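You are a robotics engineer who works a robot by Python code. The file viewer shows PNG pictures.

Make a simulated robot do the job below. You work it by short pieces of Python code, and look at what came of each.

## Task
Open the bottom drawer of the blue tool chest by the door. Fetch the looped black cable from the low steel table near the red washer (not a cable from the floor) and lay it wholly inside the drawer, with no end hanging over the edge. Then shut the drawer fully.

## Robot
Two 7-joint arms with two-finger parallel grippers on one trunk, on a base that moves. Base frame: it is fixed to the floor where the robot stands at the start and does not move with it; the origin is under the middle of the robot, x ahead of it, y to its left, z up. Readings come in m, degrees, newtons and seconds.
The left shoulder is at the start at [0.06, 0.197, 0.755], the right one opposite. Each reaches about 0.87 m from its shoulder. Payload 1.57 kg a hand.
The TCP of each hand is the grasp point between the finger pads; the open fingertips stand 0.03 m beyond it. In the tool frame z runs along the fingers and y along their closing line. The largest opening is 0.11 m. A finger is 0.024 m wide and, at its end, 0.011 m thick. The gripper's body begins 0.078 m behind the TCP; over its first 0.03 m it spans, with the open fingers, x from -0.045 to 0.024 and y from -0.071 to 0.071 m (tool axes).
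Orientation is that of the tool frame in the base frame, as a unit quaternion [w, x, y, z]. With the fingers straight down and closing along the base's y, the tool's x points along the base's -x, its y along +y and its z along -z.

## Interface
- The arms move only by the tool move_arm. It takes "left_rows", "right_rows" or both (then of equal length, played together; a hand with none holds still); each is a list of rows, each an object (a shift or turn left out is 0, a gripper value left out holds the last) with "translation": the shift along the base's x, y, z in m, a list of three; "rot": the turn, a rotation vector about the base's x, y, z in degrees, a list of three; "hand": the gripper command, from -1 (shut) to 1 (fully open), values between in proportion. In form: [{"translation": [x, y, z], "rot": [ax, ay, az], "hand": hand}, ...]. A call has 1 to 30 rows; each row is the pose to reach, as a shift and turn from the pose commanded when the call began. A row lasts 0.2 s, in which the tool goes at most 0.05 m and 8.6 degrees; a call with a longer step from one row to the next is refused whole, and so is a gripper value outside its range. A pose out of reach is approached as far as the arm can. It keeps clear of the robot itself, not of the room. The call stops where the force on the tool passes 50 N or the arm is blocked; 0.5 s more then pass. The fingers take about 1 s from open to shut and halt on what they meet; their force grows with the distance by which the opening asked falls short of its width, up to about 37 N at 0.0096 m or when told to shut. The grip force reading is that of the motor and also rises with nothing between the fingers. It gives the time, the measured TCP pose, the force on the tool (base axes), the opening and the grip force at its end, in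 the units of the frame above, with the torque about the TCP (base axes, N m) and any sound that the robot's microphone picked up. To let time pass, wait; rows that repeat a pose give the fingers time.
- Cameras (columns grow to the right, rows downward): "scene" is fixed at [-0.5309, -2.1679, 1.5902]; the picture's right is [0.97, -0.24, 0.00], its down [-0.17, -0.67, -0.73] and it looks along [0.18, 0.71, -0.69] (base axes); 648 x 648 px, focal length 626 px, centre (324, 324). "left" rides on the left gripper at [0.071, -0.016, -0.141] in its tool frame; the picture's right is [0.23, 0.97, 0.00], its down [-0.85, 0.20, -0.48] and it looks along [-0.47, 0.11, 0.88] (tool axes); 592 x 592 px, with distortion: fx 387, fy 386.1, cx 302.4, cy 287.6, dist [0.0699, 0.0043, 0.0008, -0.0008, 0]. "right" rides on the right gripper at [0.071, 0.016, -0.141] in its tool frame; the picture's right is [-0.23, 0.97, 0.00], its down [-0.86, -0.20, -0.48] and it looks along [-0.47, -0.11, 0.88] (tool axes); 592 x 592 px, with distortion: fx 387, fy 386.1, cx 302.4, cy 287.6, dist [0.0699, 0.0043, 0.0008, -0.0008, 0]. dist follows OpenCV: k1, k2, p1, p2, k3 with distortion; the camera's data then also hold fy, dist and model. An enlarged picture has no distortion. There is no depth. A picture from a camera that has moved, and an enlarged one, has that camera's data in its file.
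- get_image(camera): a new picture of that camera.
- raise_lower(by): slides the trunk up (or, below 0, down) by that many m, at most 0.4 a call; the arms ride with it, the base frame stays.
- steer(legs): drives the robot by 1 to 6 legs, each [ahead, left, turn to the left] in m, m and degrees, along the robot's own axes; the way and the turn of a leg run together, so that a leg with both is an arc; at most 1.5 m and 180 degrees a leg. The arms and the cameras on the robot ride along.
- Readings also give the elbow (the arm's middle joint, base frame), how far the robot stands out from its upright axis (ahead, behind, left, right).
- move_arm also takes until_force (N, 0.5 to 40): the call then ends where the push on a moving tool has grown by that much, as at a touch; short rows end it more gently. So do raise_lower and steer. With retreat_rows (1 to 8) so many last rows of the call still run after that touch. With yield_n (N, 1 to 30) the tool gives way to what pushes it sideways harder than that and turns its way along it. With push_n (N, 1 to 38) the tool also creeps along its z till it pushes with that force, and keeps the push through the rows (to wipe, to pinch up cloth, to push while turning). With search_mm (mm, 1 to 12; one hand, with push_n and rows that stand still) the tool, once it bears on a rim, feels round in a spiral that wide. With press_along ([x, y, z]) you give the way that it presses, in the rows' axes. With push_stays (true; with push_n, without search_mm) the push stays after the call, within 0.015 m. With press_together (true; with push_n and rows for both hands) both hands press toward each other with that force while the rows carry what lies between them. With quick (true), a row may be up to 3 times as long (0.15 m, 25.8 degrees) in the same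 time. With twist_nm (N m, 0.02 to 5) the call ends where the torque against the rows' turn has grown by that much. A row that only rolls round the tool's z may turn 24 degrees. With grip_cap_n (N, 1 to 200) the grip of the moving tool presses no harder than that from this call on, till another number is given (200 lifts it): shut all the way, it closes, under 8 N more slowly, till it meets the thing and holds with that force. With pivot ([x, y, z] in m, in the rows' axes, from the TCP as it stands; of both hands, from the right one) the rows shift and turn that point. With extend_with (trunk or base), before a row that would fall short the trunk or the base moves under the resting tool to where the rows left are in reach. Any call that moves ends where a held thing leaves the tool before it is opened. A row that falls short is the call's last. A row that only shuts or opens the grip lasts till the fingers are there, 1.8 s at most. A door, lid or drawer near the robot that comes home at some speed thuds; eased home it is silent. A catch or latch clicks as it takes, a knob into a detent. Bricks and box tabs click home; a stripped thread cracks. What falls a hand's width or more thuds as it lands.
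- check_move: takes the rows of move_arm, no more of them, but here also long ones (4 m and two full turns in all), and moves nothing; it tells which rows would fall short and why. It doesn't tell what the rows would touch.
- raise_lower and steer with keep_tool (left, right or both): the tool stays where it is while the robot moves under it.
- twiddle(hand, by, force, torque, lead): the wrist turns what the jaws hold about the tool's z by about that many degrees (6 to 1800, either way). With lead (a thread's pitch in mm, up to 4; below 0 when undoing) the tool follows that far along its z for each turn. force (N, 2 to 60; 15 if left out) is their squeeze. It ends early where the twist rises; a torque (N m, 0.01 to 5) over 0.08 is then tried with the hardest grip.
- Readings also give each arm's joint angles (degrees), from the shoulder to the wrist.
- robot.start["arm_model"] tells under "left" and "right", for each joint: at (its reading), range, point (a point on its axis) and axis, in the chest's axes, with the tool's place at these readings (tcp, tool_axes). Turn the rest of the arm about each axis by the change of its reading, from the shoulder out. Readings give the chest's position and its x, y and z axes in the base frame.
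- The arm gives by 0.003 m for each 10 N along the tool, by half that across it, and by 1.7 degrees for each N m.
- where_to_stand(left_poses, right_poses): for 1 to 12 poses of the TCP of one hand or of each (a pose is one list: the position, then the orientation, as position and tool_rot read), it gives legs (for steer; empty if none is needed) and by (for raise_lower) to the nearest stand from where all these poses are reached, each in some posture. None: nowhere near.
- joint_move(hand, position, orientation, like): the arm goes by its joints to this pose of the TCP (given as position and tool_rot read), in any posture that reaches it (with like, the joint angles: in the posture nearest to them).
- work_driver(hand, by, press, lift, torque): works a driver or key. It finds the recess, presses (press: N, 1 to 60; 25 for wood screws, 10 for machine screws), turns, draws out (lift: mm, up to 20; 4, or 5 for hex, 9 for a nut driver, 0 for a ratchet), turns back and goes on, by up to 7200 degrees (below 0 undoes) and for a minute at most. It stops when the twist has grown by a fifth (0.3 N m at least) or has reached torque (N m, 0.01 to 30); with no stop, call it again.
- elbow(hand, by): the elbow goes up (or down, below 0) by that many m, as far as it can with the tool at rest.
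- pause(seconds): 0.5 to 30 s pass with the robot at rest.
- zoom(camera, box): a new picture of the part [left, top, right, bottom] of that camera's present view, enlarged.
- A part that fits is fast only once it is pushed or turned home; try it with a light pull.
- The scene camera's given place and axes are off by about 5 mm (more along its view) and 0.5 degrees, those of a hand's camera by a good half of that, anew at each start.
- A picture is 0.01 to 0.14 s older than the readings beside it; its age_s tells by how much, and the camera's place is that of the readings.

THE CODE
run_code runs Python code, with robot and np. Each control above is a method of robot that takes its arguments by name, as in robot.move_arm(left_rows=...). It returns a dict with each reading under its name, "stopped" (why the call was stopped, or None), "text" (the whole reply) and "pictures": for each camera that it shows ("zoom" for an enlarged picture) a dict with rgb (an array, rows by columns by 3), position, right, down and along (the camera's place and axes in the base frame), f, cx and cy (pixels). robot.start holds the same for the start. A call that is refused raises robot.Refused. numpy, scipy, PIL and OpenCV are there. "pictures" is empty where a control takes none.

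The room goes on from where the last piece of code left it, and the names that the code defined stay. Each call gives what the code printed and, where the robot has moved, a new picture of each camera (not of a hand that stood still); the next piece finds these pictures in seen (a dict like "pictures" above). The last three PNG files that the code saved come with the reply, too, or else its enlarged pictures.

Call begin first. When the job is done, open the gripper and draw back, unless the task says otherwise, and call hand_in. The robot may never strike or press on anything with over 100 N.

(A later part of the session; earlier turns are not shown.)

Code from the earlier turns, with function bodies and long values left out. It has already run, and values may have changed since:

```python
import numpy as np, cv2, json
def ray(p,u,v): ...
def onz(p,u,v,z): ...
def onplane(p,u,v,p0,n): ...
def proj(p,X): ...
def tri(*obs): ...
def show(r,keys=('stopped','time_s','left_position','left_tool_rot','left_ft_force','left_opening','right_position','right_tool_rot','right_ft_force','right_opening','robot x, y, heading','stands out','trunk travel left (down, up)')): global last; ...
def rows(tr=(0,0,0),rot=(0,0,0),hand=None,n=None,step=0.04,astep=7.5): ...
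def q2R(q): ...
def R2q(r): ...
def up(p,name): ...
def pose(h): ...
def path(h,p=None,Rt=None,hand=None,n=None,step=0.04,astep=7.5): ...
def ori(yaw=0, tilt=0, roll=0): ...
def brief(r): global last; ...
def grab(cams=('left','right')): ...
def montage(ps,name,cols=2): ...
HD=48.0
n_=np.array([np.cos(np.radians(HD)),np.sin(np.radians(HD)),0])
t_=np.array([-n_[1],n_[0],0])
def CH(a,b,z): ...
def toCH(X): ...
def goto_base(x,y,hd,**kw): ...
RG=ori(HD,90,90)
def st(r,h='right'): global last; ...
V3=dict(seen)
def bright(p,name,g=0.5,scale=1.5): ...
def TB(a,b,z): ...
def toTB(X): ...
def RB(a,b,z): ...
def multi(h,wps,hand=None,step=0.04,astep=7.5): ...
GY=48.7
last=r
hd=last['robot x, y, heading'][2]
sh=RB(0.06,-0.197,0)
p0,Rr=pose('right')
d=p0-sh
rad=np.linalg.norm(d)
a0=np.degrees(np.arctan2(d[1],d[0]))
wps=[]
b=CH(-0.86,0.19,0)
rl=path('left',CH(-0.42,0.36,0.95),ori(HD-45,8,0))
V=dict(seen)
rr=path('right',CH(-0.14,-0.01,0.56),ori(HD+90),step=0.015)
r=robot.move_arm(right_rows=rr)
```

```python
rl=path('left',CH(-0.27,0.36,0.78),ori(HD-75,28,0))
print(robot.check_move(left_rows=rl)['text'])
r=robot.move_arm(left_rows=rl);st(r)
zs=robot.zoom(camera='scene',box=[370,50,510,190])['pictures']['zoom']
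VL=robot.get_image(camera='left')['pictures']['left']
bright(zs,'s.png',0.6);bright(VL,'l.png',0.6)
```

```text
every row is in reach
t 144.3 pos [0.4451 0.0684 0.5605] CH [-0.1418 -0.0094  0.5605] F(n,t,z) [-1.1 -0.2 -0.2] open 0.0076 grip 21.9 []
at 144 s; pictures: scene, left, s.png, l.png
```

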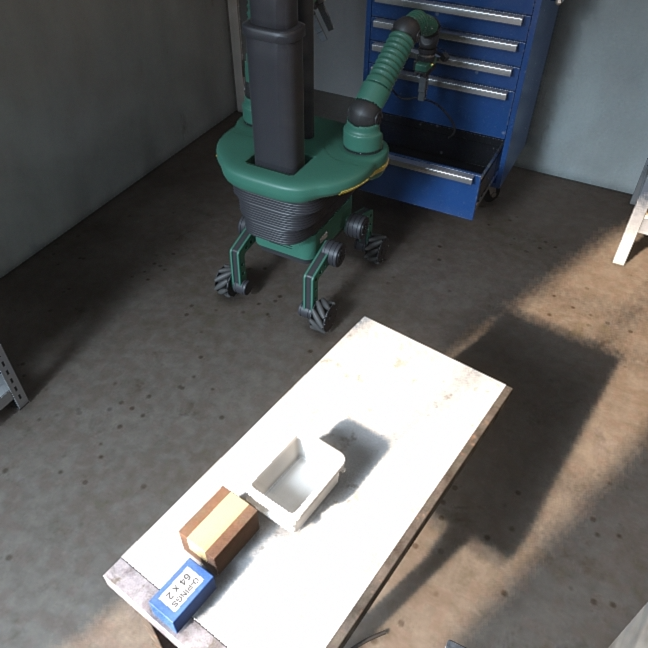

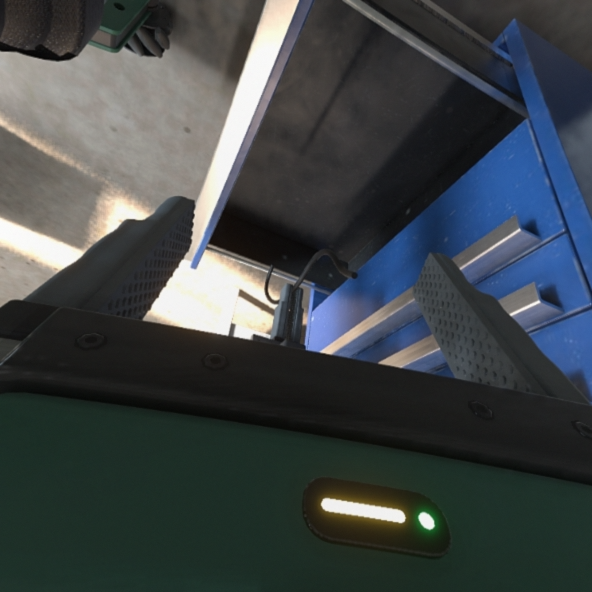

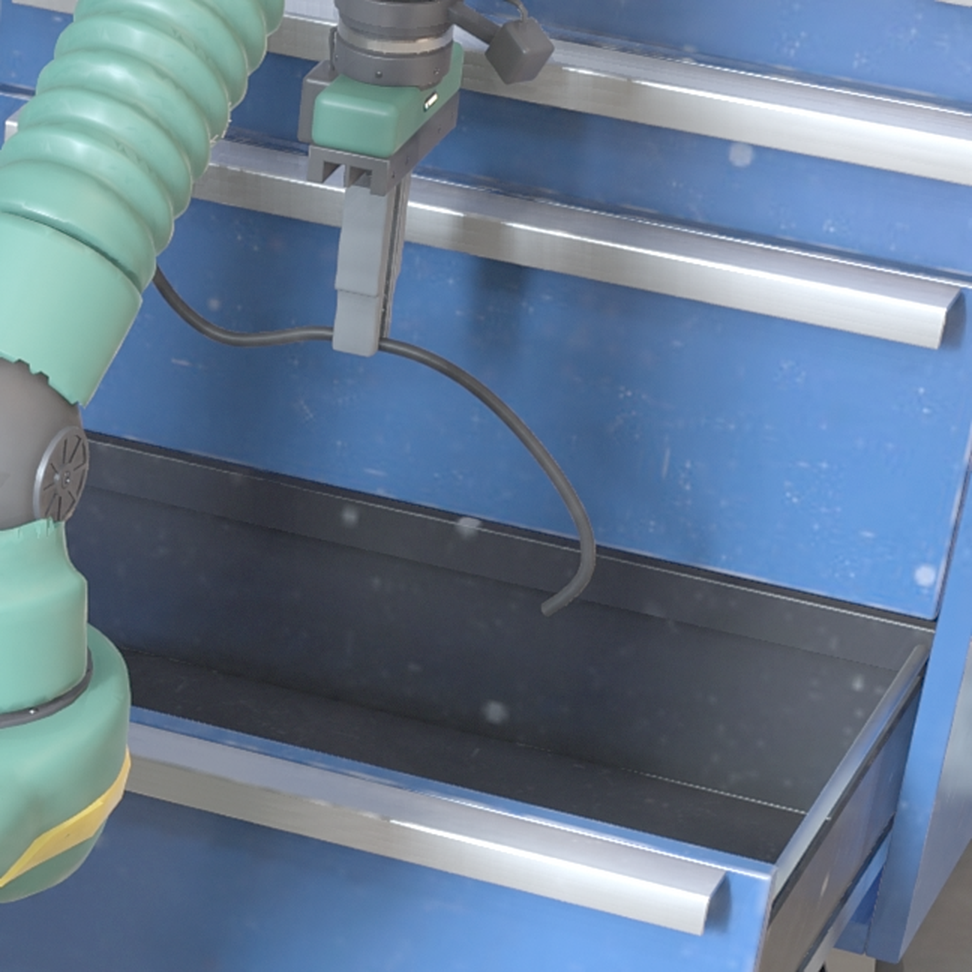

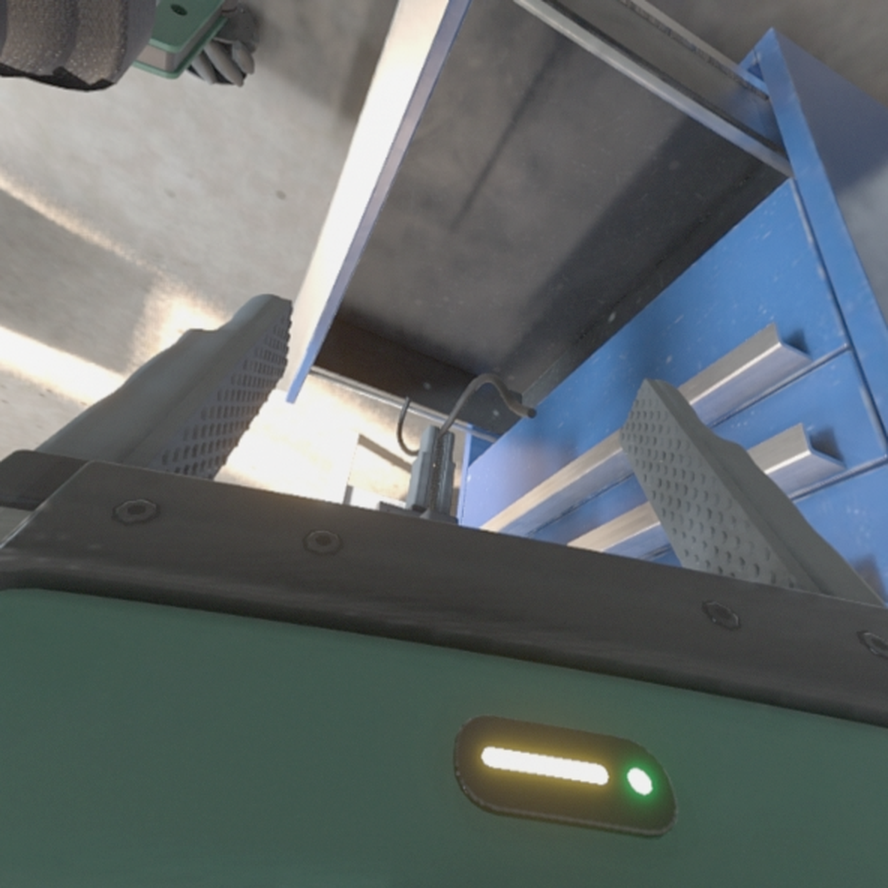

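```python
X=tri((zs,545/1.5,611/1.5),(VL,408/1.5,398/1.5));print('right end',toCH(X[0]),X[1])
X=tri((zs,590/1.5,545/1.5),(VL,400/1.5,437/1.5));print('right bulge',toCH(X[0]),X[1])
X=tri((zs,235/1.5,340/1.5),(VL,485/1.5,378/1.5));print('left dip',toCH(X[0]),X[1])
for tt in (0.16,0.18,0.2,0.22): print(toCH(onplane(VL,533/1.5,413/1.5,CH(0,tt,0),t_)))
print(last['right_position'],toCH(last['right_position']))
```

```text
right end [-0.1458 -0.1234  0.4052] [0.0028, 0.0028]
right bulge [-0.1415 -0.1441  0.4517] [0.0058, 0.0058]
left dip [-0.1352  0.0884  0.5159] [0.0012, 0.0012]
[-0.1246  0.16    0.5947]
[-0.137   0.18    0.6119]
[-0.1493  0.2     0.6292]
[-0.1617  0.22    0.6464]
[0.4451, 0.0684, 0.5605] [-0.1418 -0.0094  0.5605]
at 144 s; pictures: none, as the robot has not moved
```

```python
r=robot.steer(legs=[[0.028,0,0]]);st(r);print(toCH(RB(0,0,0)))
r=robot.raise_lower(by=-0.14,until_force=6);st(r)
rr=path('right',CH(-0.118,-0.02,0.33),ori(HD+90),step=0.008)
print(robot.check_move(right_rows=rr)['text'])
r=robot.move_arm(right_rows=rr,until_force=5);st(r);print(r['right_joint angles'],toCH(r['right_elbow']))
zs=robot.zoom(camera='scene',box=[370,70,510,210])['pictures']['zoom']
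VL=robot.get_image(camera='left')['pictures']['left']
bright(zs,'s.png',0.6);bright(VL,'l.png',0.6)
```

```text
t 145.4 pos [0.4634 0.0897 0.5595] CH [-0.1137 -0.0087  0.5595] F(n,t,z) [ 0.6  0.3 -0.2] open 0.0076 grip 21.6 []
[-0.7326  0.1868  0.    ]
t 154.9 pos [0.4621 0.088  0.4199] CH [-0.1158 -0.0089  0.4199] F(n,t,z) [-0.3  0.  -0.7] open 0.0076 grip 21.6 []
every row is in reach
t 159.0 pos [0.469  0.0791 0.3316] CH [-0.1178 -0.02    0.3316] F(n,t,z) [-0.3 -0.6 -0.2] open 0.0076 grip 21.2 []
[6.6, 54.3, 10.8, 68.6, -10.7, 57.9, -85.1] [-0.398  -0.0359  0.7117]
at 159 s; pictures: scene, right, left, s.png, l.png
```

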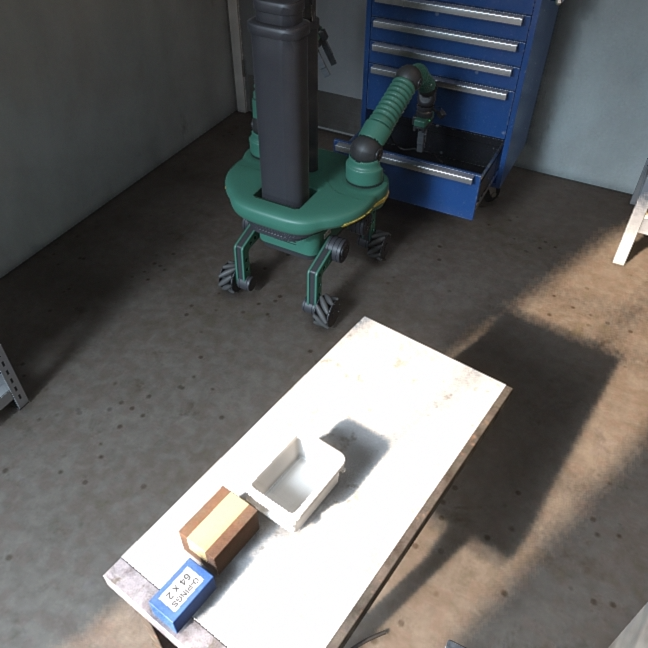

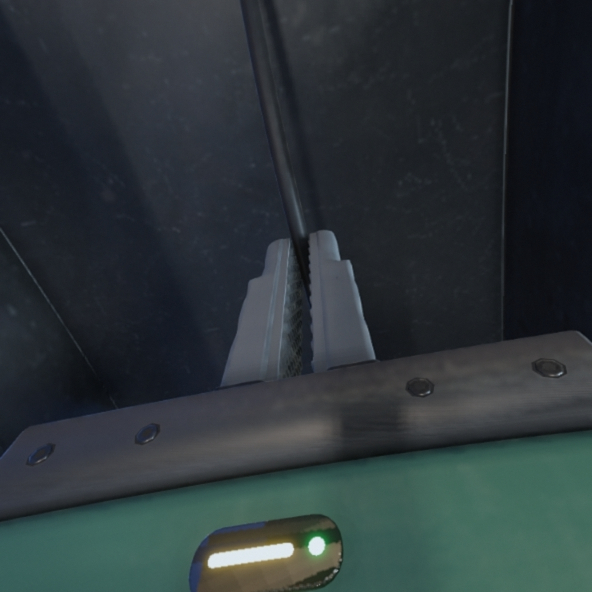

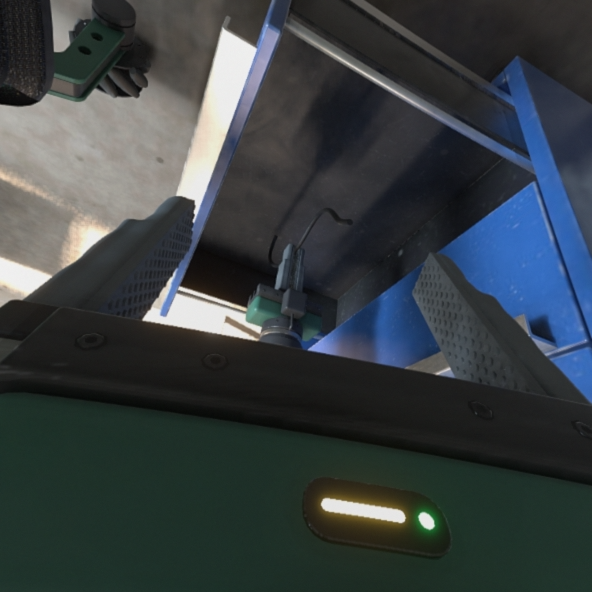

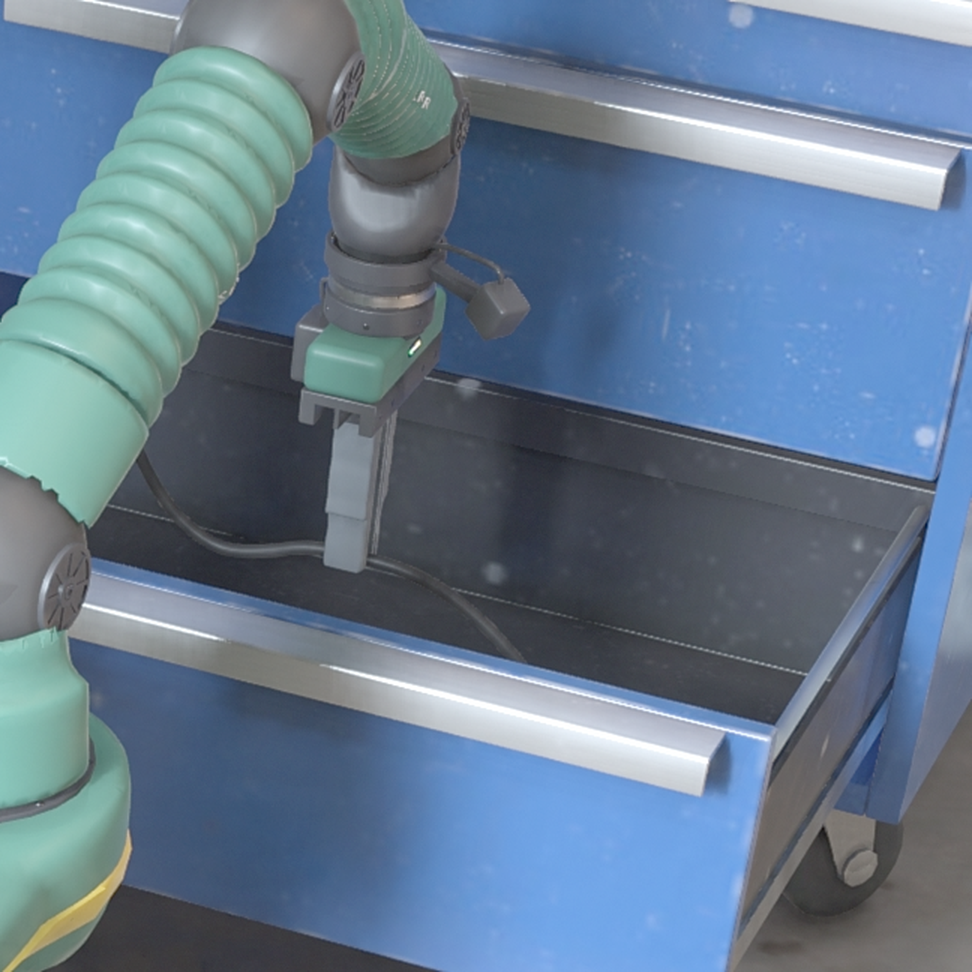

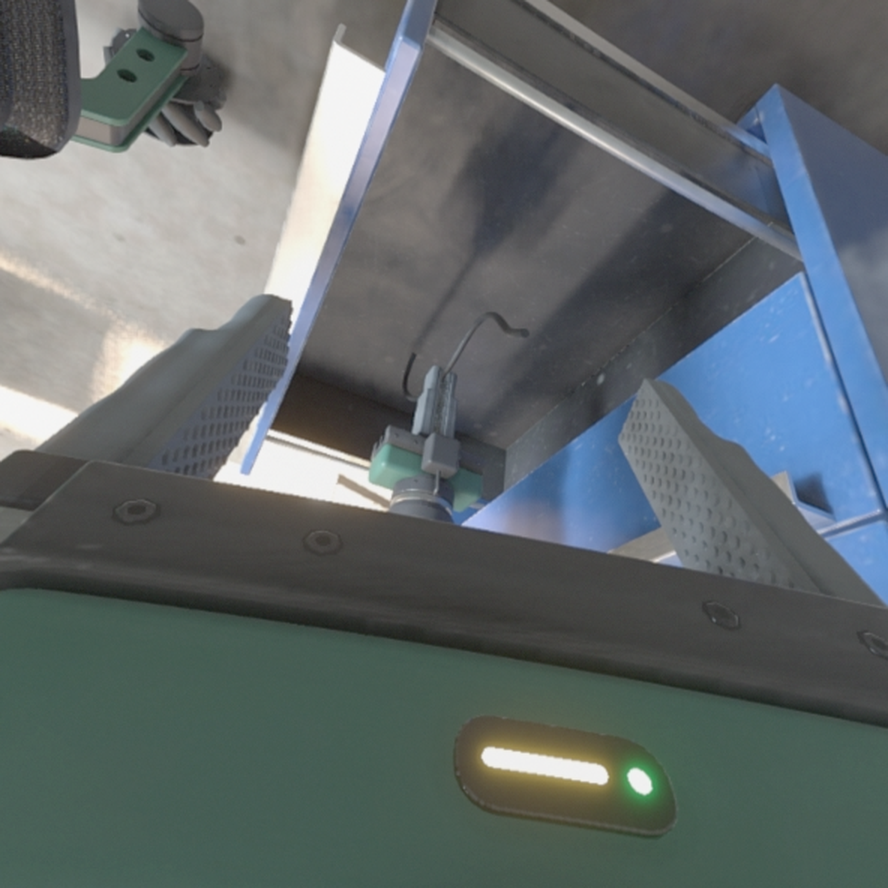

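```python
rr=path('right',CH(-0.118,-0.02,0.235),ori(HD+90),step=0.005)
print(robot.check_move(right_rows=rr)['text'])
r=robot.move_arm(right_rows=rr,until_force=5);st(r);print(r['right_joint angles'],toCH(r['right_elbow']))
zl=robot.zoom(camera='left',box=[190,100,430,340])['pictures']['zoom']
bright(zl,'l.png',0.6)
```

```text
every row is in reach
t 163.4 pos [0.4693 0.0779 0.2337] CH [-0.1185 -0.021   0.2337] F(n,t,z) [ 0.1 -0.2  0.3] open 0.0076 grip 21.4 []
[6.1, 65.3, 9.9, 66.7, -11.9, 48.6, -84.6] [-0.3747 -0.0386  0.657 ]
at 163 s; pictures: scene, right, l.png
```

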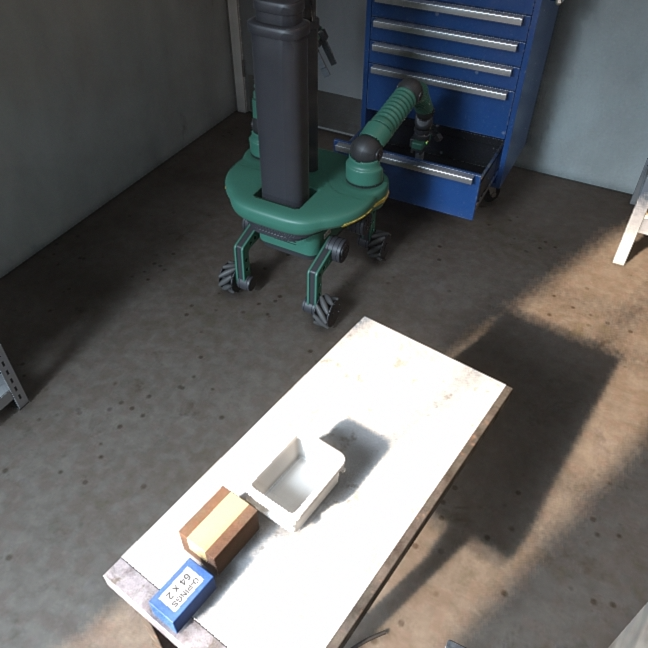

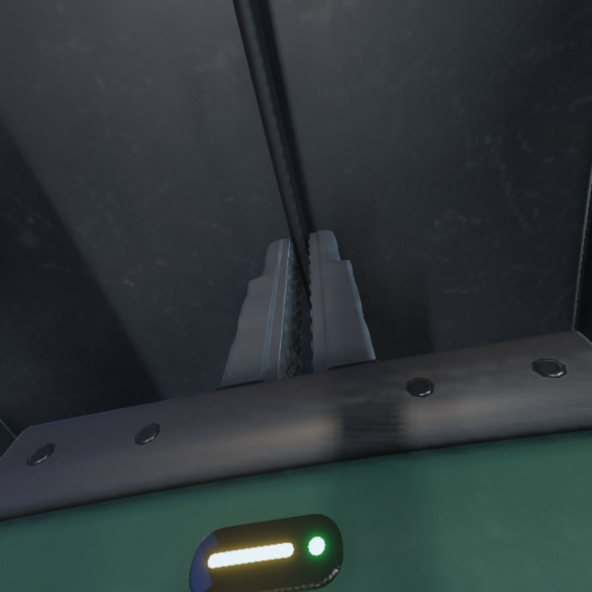

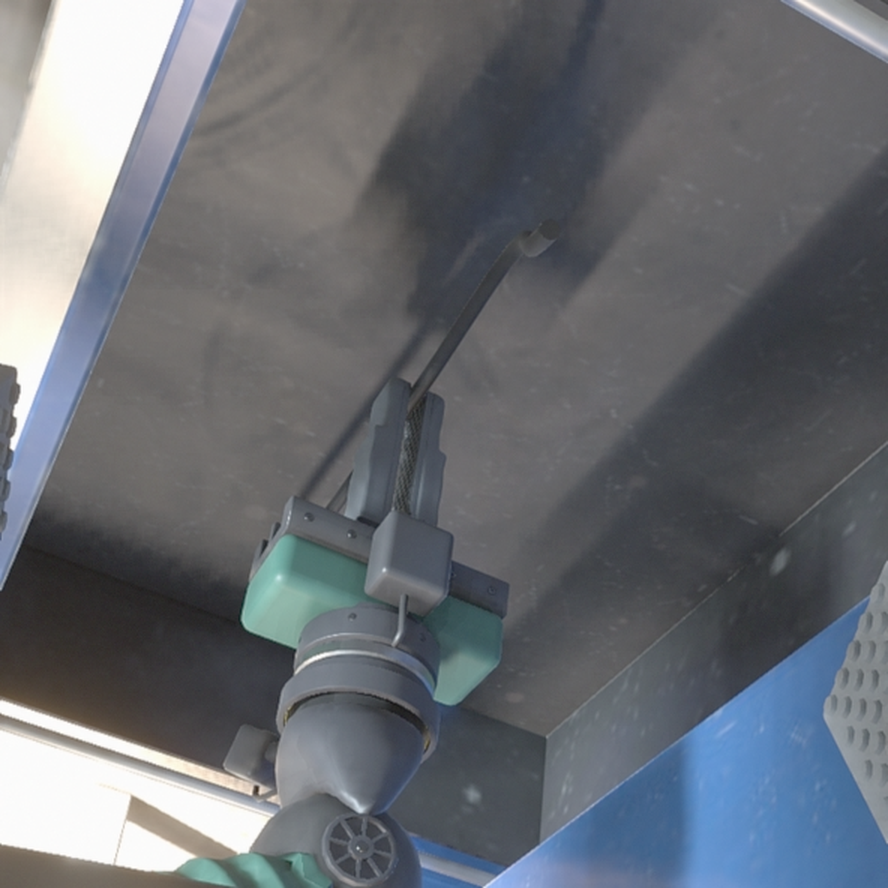

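```python
r=robot.move_arm(right_rows=rows((0,0,-0.042),n=14),until_force=3);st(r)
zl=robot.zoom(camera='left',box=[190,100,430,340])['pictures']['zoom']
bright(zl,'l0.png',0.6)
r=robot.move_arm(right_rows=[{'hand':-0.75},{'hand':-0.65},{'hand':-0.5},{'hand':-0.3},{'hand':-0.3}]);st(r)
r=robot.pause(seconds=1.5);st(r)
zl=robot.zoom(camera='left',box=[190,100,430,340])['pictures']['zoom']
bright(zl,'l.png',0.6)
```

```text
t 166.7 pos [0.4703 0.0785 0.1912] CH [-0.1174 -0.0213  0.1912] F(n,t,z) [-0.   1.2  0.5] open 0.0076 grip 22.1 []
t 169.5 pos [0.47   0.0792 0.1915] CH [-0.1171 -0.0206  0.1915] F(n,t,z) [ 0.2  0.1 -0.1] open 0.0386 grip 0.1 ['left_mean force: [0.06, -0.11, -0.13]', 'right_mean force: [-0.17, -0.04, 0.26]']
t 171.0 pos [0.4696 0.0788 0.1919] CH [-0.1176 -0.0206  0.1919] F(n,t,z) [-0.3 -0.6  0.1] open 0.0386 grip 0.0 ['left_mean force: [0.23, -0.1, -0.04]', 'right_mean force: [-0.15, 0.07, -0.28]']
at 171 s; pictures: scene, right, l0.png, l.png
```

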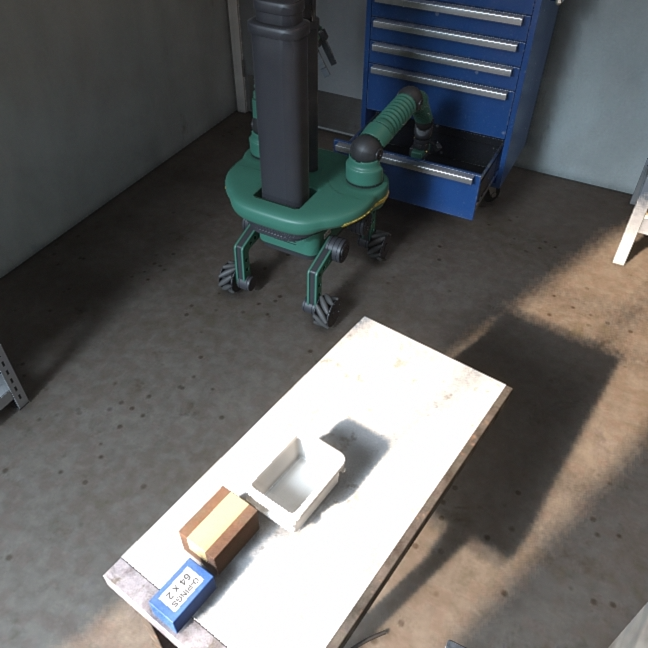

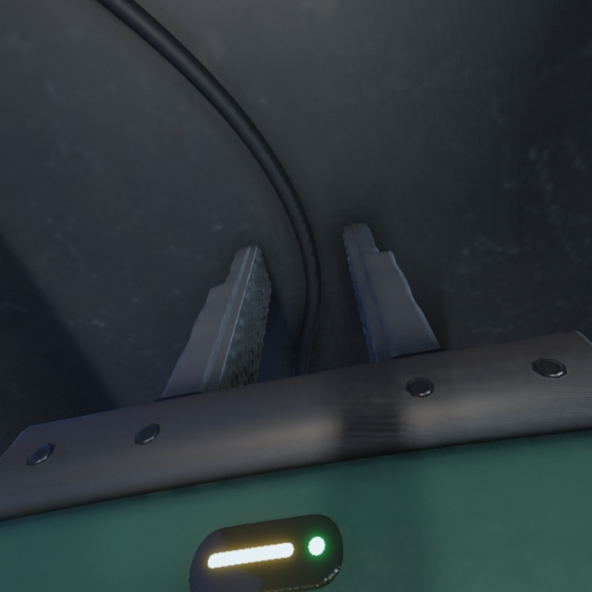

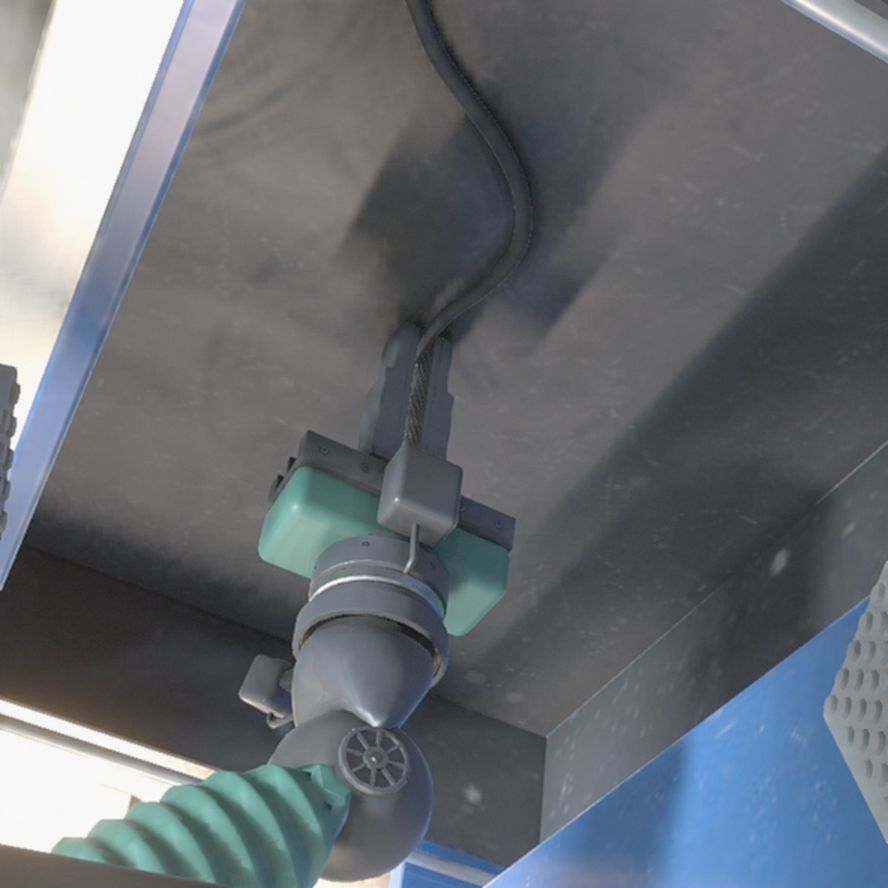

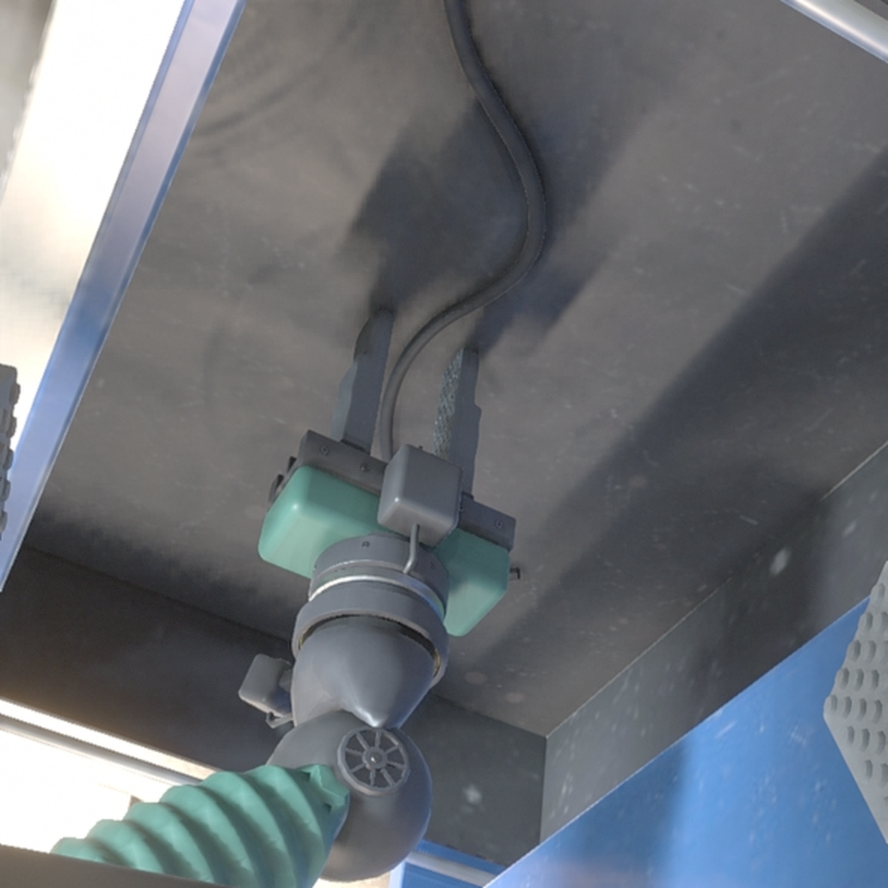

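```python
r=robot.move_arm(right_rows=rows((0,0,0.20),n=12));st(r)
r=robot.raise_lower(by=0.15);st(r)
VL=robot.get_image(camera='left')['pictures']['left']
zl=robot.zoom(camera='left',box=[170,0,530,360])['pictures']['zoom']
bright(zl,'l.png',0.6)
```

```text
t 173.7 pos [0.4663 0.078  0.3936] CH [-0.1204 -0.0187  0.3936] F(n,t,z) [-0.6 -0.1  0.2] open 0.0386 grip 0.0 []
t 176.1 pos [0.4673 0.0788 0.5415] CH [-0.1192 -0.0189  0.5415] F(n,t,z) [-0.5  0.5 -0.4] open 0.0386 grip 0.0 []
at 176 s; pictures: scene, right, left, l.png
```

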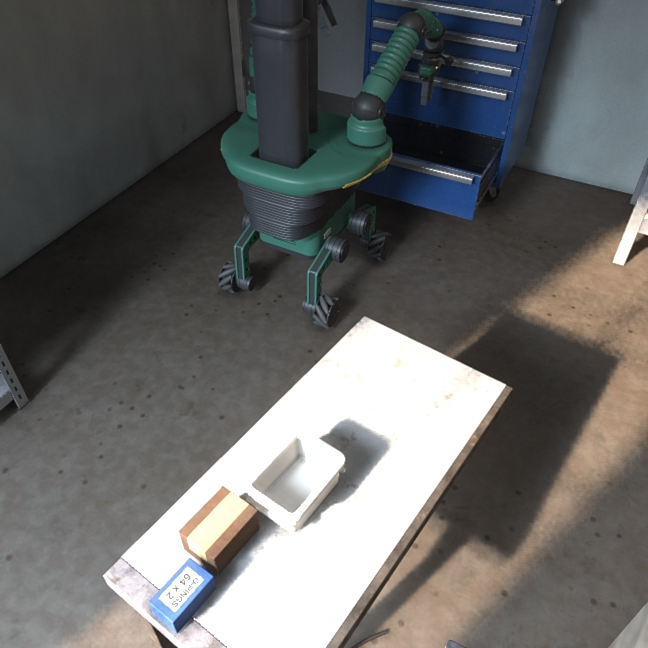

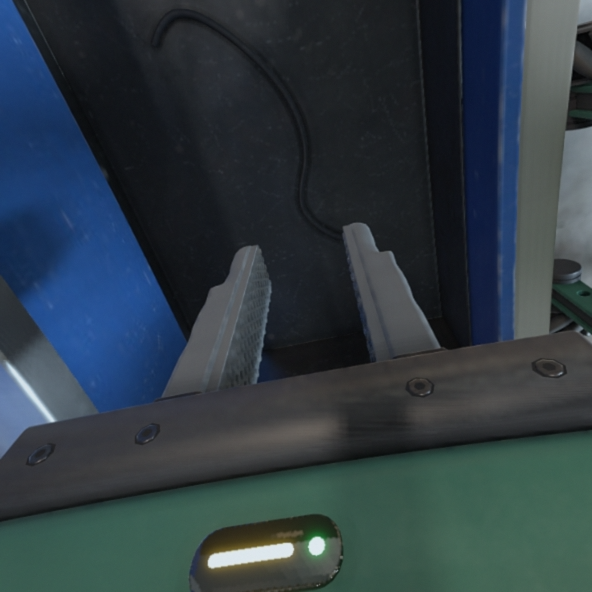

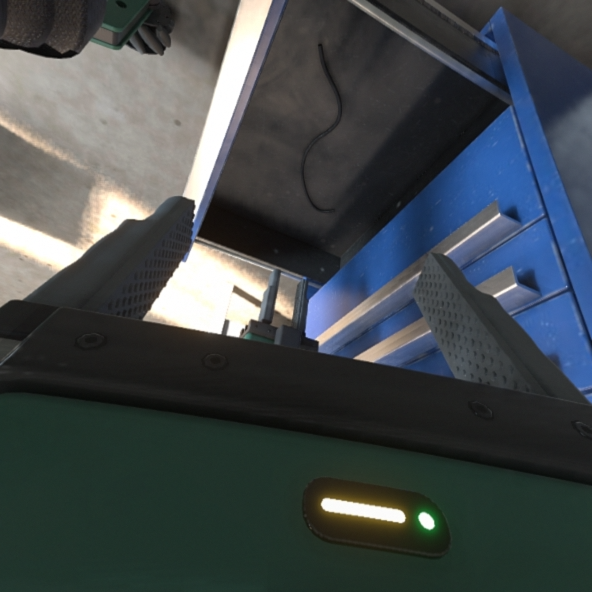

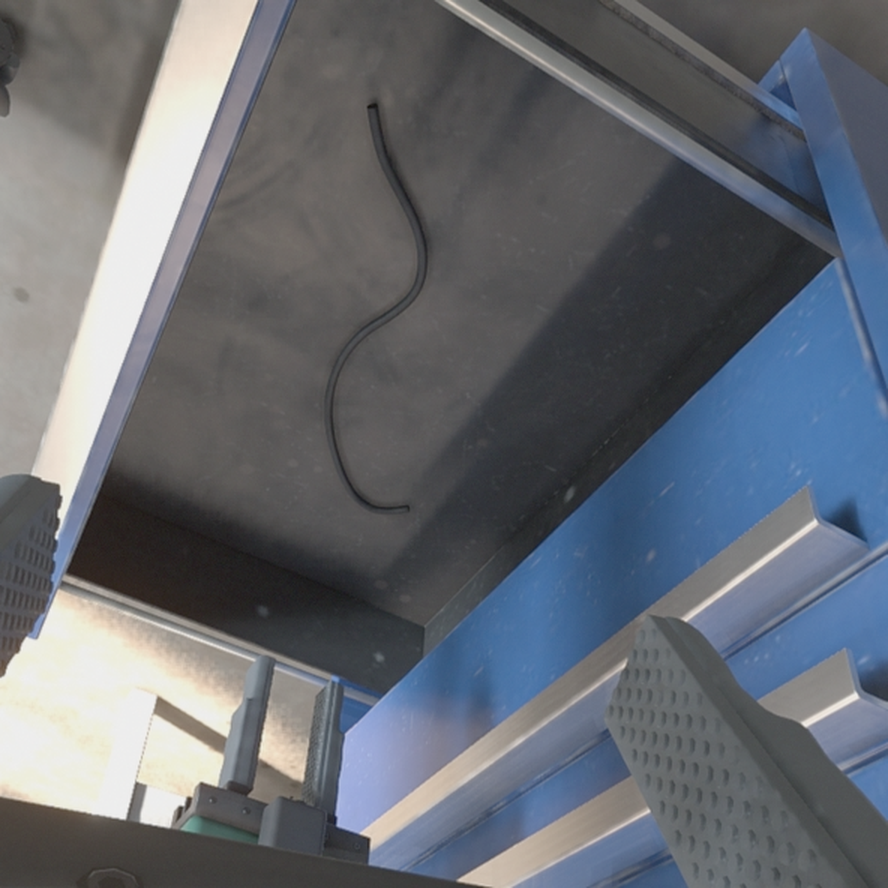

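```python
print('ends',toCH(onz(zl,373/1.5,105/1.5,0.162)),toCH(onz(zl,408/1.5,509/1.5,0.162)))
b=CH(-1.0,0.2,0)
r=goto_base(b[0],b[1],48);st(r);print(toCH(RB(0,0,0)),r['robot x, y, heading'])
rr=path('right',CH(-0.46,0,0.56),ori(HD,15,0),hand=0.1)
print(robot.check_move(right_rows=rr)['text'])
r=robot.move_arm(right_rows=rr);st(r)
rr=path('right',CH(-0.42,0,0.52),RG,n=18)
c=robot.check_move(right_rows=rr)['text'];print(c)
if 'every row' in c:
    r=robot.move_arm(right_rows=rr);brief(r)
```

```text
ends [-0.1903  0.1639  0.162 ] [ 0.0252 -0.154   0.162 ]
t 178.3 pos [ 0.2736 -0.1054  0.5436] CH [-0.3857  0.0018  0.5436] F(n,t,z) [0.3 0.4 0.1] open 0.0386 grip 0.1 []
[-1.0001  0.195   0.    ] [-0.2811, -0.4327, 48.5]
every row is in reach
t 181.3 pos [ 0.2263 -0.1615  0.5588] CH [-0.459  -0.0006  0.5588] F(n,t,z) [-0.1  0.2 -0.7] open 0.0603 grip 0.0 []
every row is in reach
time_s: 185.4
left_position: [-0.0934, 0.0482, 0.7906]
left_tool_rot: [0.237, 0.218, 0.945, -0.056]
left_ft_force: [-0.4, 0.1, 0.4]
left_torque: [0.01, -0.01, 0.03]
left_opening: 0.1101
left_grip_force: 0.0
left_joint angles: [24.8, 10.4, 14.3, 86.3, 25.7, 82.1, -88.7]
right_position: [0.2507, -0.1326, 0.5207]
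right_tool_rot: [0.255, 0.253, 0.66, 0.659]
right_ft_force: [-0.9, 1.1, -0.4]
right_torque: [0.03, 0.05, -0.03]
right_opening: 0.0603
right_grip_force: 0.0
right_joint angles: [85.9, 133.2, 66.5, 129.5, -36.3, -49.4, -16.3]
trunk travel left (down, up): [-0.201, 0.789]
robot x, y, heading: [-0.281, -0.4326, 48.5]
stands out: [0.607, 0.325, 0.342, 0.488]
at 185 s; pictures: scene, right, left
```

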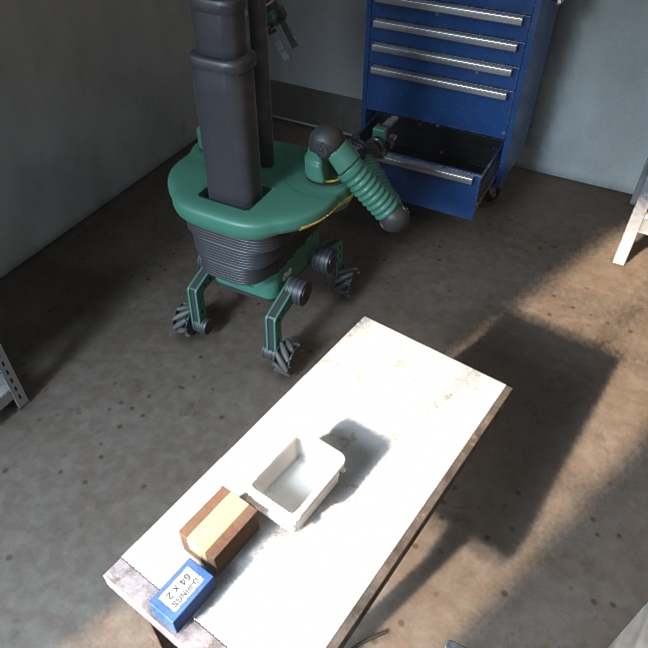

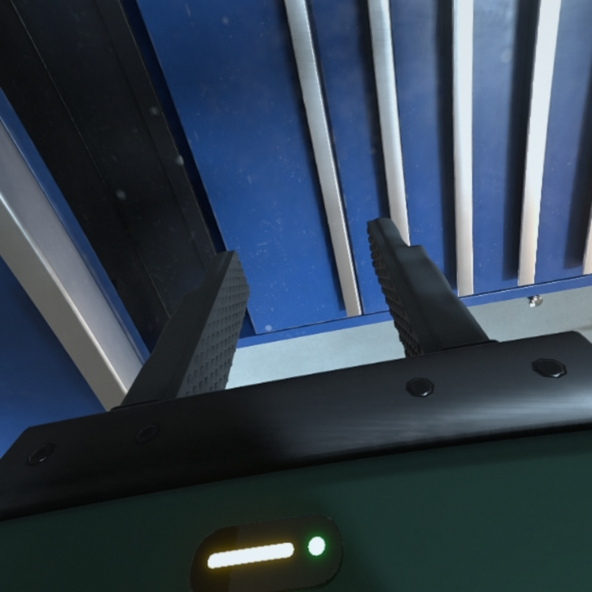

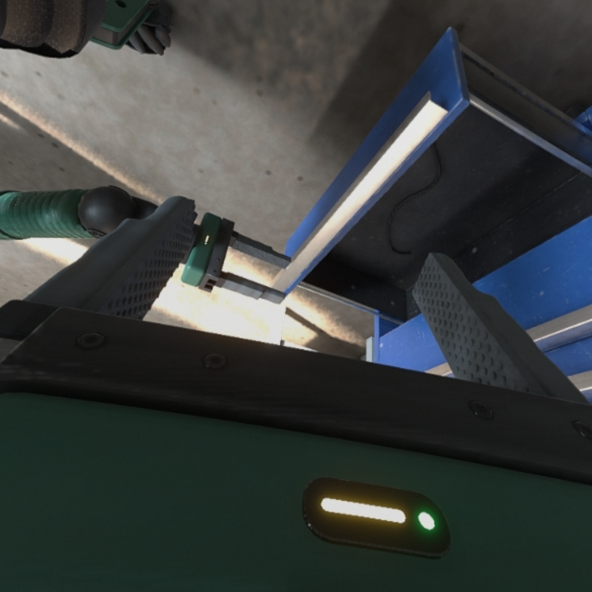

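```python
print(toCH(last['right_elbow']))
r=robot.elbow(hand='right',by=0.25);st(r);print(r['right_joint angles'],toCH(r['right_elbow']))
r=robot.raise_lower(by=-(r['right_position'][2]-0.336));st(r);print(r['right_joint angles'],toCH(r['right_elbow']))
```

```text
[-0.8864 -0.2108  0.4819]
t 187.2 pos [ 0.2512 -0.1318  0.5211] CH [-0.4203  0.0008  0.5211] F(n,t,z) [ 0.4  1.6 -0.6] open 0.0603 grip 0.1 []
[49.9, 79.4, 44.2, 129.5, -27.6, -86.2, 41.2] [-0.7179 -0.2183  0.7383]
t 190.1 pos [ 0.2521 -0.1331  0.3367] CH [-0.4206 -0.0008  0.3367] F(n,t,z) [ 0.8 -0.3 -0.3] open 0.0603 grip 0.1 []
[49.9, 79.4, 44.3, 129.6, -27.5, -86.2, 41.1] [-0.7158 -0.2201  0.5534]
at 190 s; pictures: scene, right, left
```

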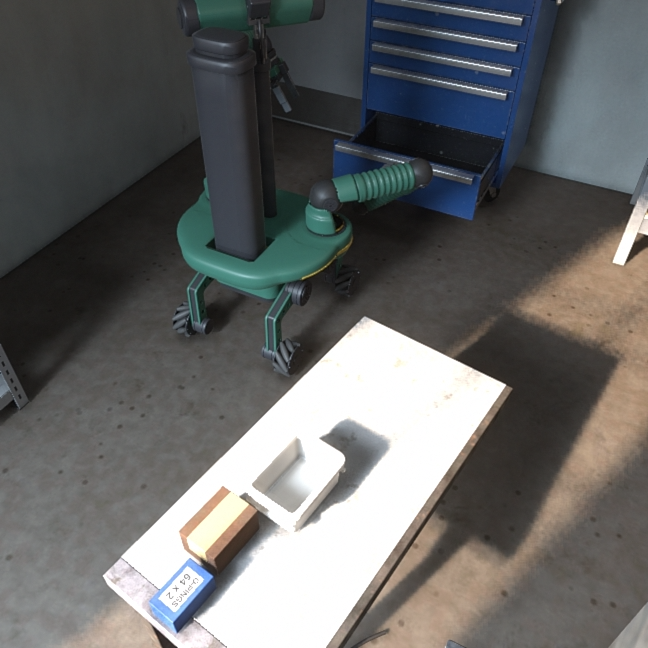

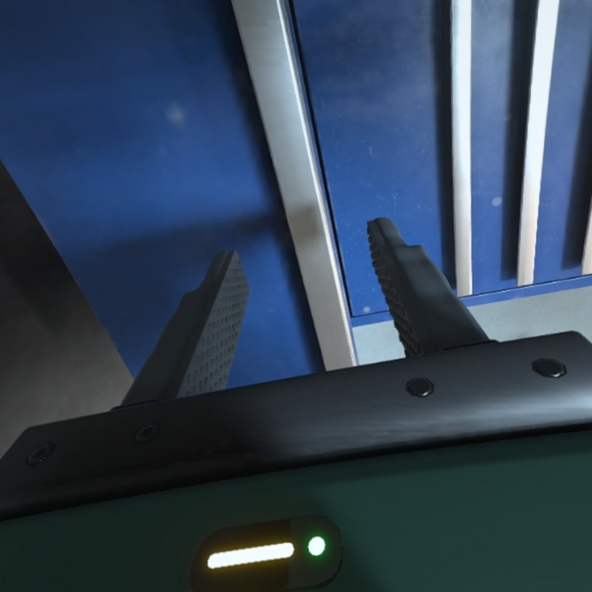

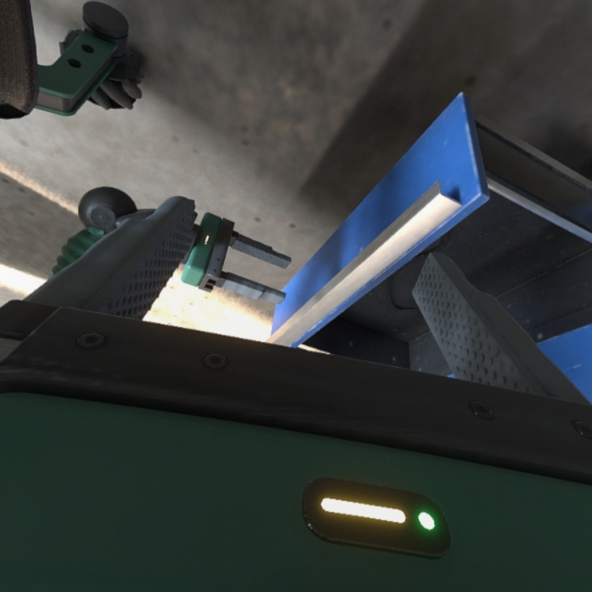

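```python
r=robot.move_arm(right_rows=path('right',CH(-0.36,-0.003,0.3365),RG,step=0.02));st(r)
r=robot.move_arm(right_rows=path('right',CH(-0.327,-0.003,0.3365),RG,step=0.004),until_force=3);st(r)
r=robot.move_arm(right_rows=[{'hand':-1}],grip_cap_n=200);st(r)
print(robot.check_move(right_rows=rows(n_*0.16,n=24))['text'])
if 0.02<r['right_opening']<0.028:
    r=robot.move_arm(right_rows=rows(n_*0.16,n=24),until_force=15,yield_n=5);st(r)
```

```text
t 191.2 pos [ 0.2943 -0.0893  0.3368] CH [-0.3599 -0.0028  0.3368] F(n,t,z) [0.  0.3 0.1] open 0.0603 grip 0.1 []
t 193.5 pos [ 0.3153 -0.0632  0.337 ] CH [-0.3264 -0.0009  0.337 ] F(n,t,z) [ 0.2 -0.2 -0.3] open 0.0603 grip 0.0 []
t 194.3 pos [ 0.3149 -0.0637  0.337 ] CH [-0.327 -0.001  0.337] F(n,t,z) [-1.1 -2.2  2.3] open 0.0236 grip 37.3 ['left_mean force: [0.31, -0.11, -0.05]', 'right_mean force: [0.43, -0.08, 0.92]']
every row is in reach
t 201.2 pos [0.4213 0.0545 0.3364] CH [-0.168  -0.001   0.3364] F(n,t,z) [-4.3  3.4  1.9] open 0.0237 grip 36.7 []
at 201 s; pictures: scene, right
```

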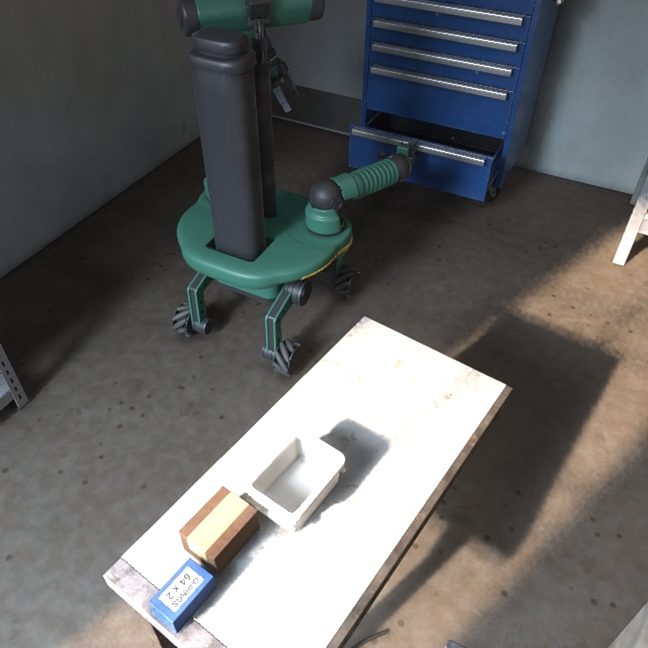

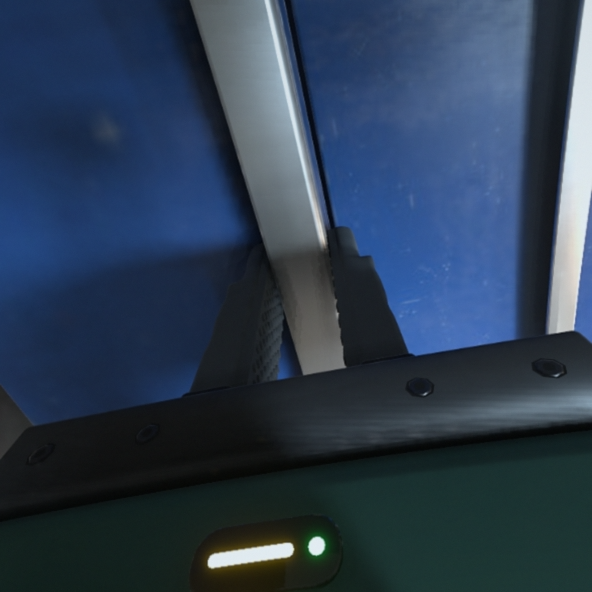

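```python
pg=pose('right')[0]
r=robot.move_arm(right_rows=[{'hand':0.1}]);st(r)
r=robot.move_arm(right_rows=rows(-n_*0.012,n=1));st(r)
r=robot.steer(legs=[[0.19,0,0]],keep_tool='right');st(r);print(toCH(RB(0,0,0)),r['right_joint angles'])
r=robot.move_arm(right_rows=path('right',pg,RG,step=0.004),until_force=3);st(r)
r=robot.move_arm(right_rows=[{'hand':-1}]);st(r)
print(robot.check_move(right_rows=rows(n_*0.185,n=24))['text'])
if 0.02<r['right_opening']<0.028:
    r=robot.move_arm(right_rows=rows(n_*0.145,n=22),until_force=15,yield_n=5);st(r)
```

```text
t 202.6 pos [0.4228 0.0548 0.3361] CH [-0.1668 -0.0019  0.3361] F(n,t,z) [-0.  -0.4  0.9] open 0.0608 grip 0.1 ['left_mean force: [-0.25, -0.14, -0.07]', 'right_mean force: [-0.9, -0.13, 0.7]']
t 203.2 pos [0.4149 0.0464 0.3349] CH [-0.1783 -0.0016  0.3349] F(n,t,z) [-0.8 -0.2 -0.1] open 0.0608 grip 0.2 []
t 207.6 pos [0.4145 0.0482 0.3341] CH [-0.1772 -0.0001  0.3341] F(n,t,z) [ 0.2 -0.1  0.1] open 0.0608 grip 0.1 []
[-0.8062  0.1956  0.    ] [46.5, 78.8, 45.4, 119.4, -25.2, -78.7, 45.2]
t 208.5 pos [0.4218 0.0547 0.3371] CH [-0.1675 -0.0012  0.3371] F(n,t,z) [0.1 0.2 0.4] open 0.0608 grip 0.1 []
t 209.5 pos [0.4217 0.055  0.3372] CH [-0.1674 -0.0009  0.3372] F(n,t,z) [1.1 0.9 1.8] open 0.0237 grip 36.8 ['left_mean force: [-0.28, 0.22, 0.09]', 'right_mean force: [-0.18, 0.57, 0.32]']
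every row is in reach
t 215.6 pos [0.5184 0.1628 0.3364] CH [-0.0226 -0.0007  0.3364] F(n,t,z) [-1.6  3.8  1.7] open 0.0237 grip 37.0 []
at 216 s; pictures: scene, right, left
```

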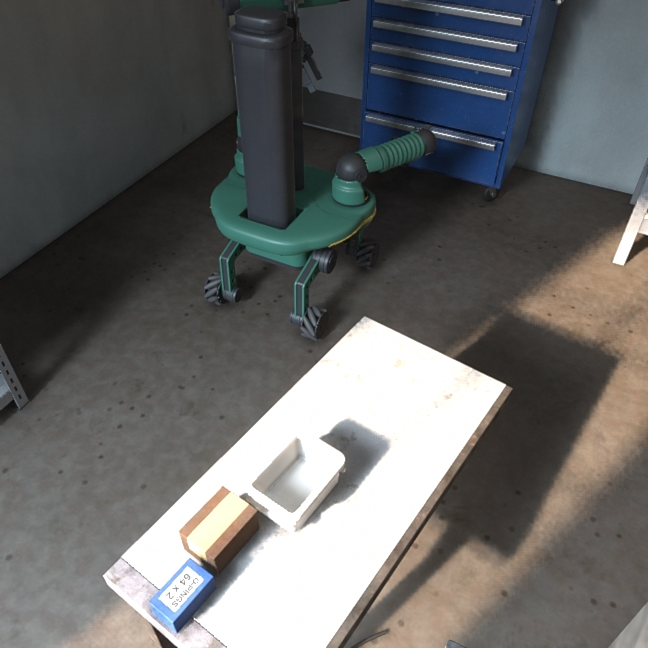

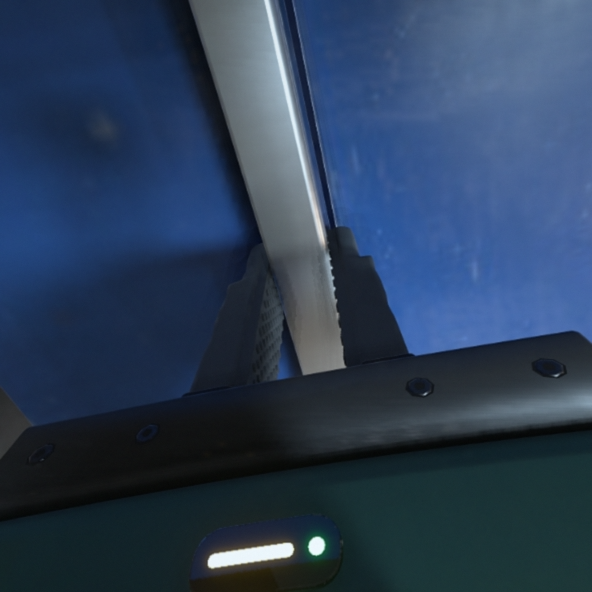

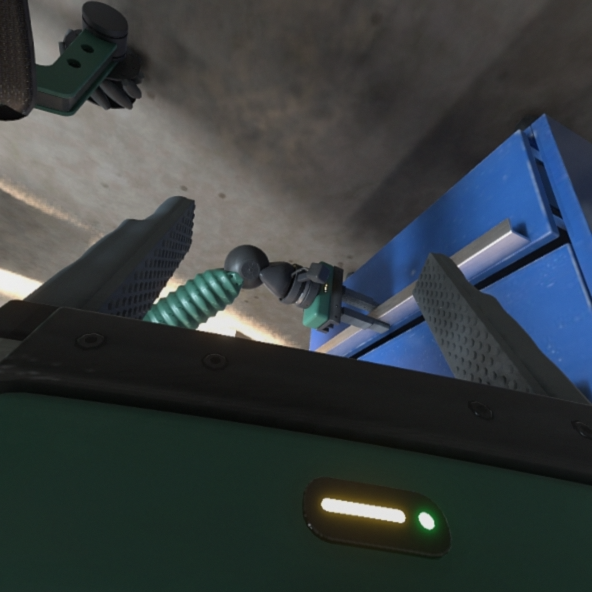

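```python
r=robot.move_arm(right_rows=rows(n_*0.034,n=20),until_force=14);st(r)
r=robot.pause(seconds=0.6);st(r)
zl=robot.zoom(camera='left',box=[440,90,592,290])['pictures']['zoom']
```

```text
t 219.9 pos [0.5335 0.1821 0.3363] CH [0.0019 0.001  0.3363] F(n,t,z) [-2.3  0.6 -0.3] open 0.0237 grip 37.1 ['heard: click', "stopped in row 19 (right hand): the force on the tool changed by as much as was asked; the commanded pose now lies on the row's line, as far along as the tool got"]
t 220.5 pos [0.5335 0.1821 0.3363] CH [0.0019 0.001  0.3363] F(n,t,z) [-2.7  1.9  1.6] open 0.0237 grip 37.4 ['left_mean force: [0.18, 0.28, 0.32]', 'right_mean force: [-3.27, -1.15, 0.47]']
at 220 s; pictures: scene, right, 167_zoom.png
```

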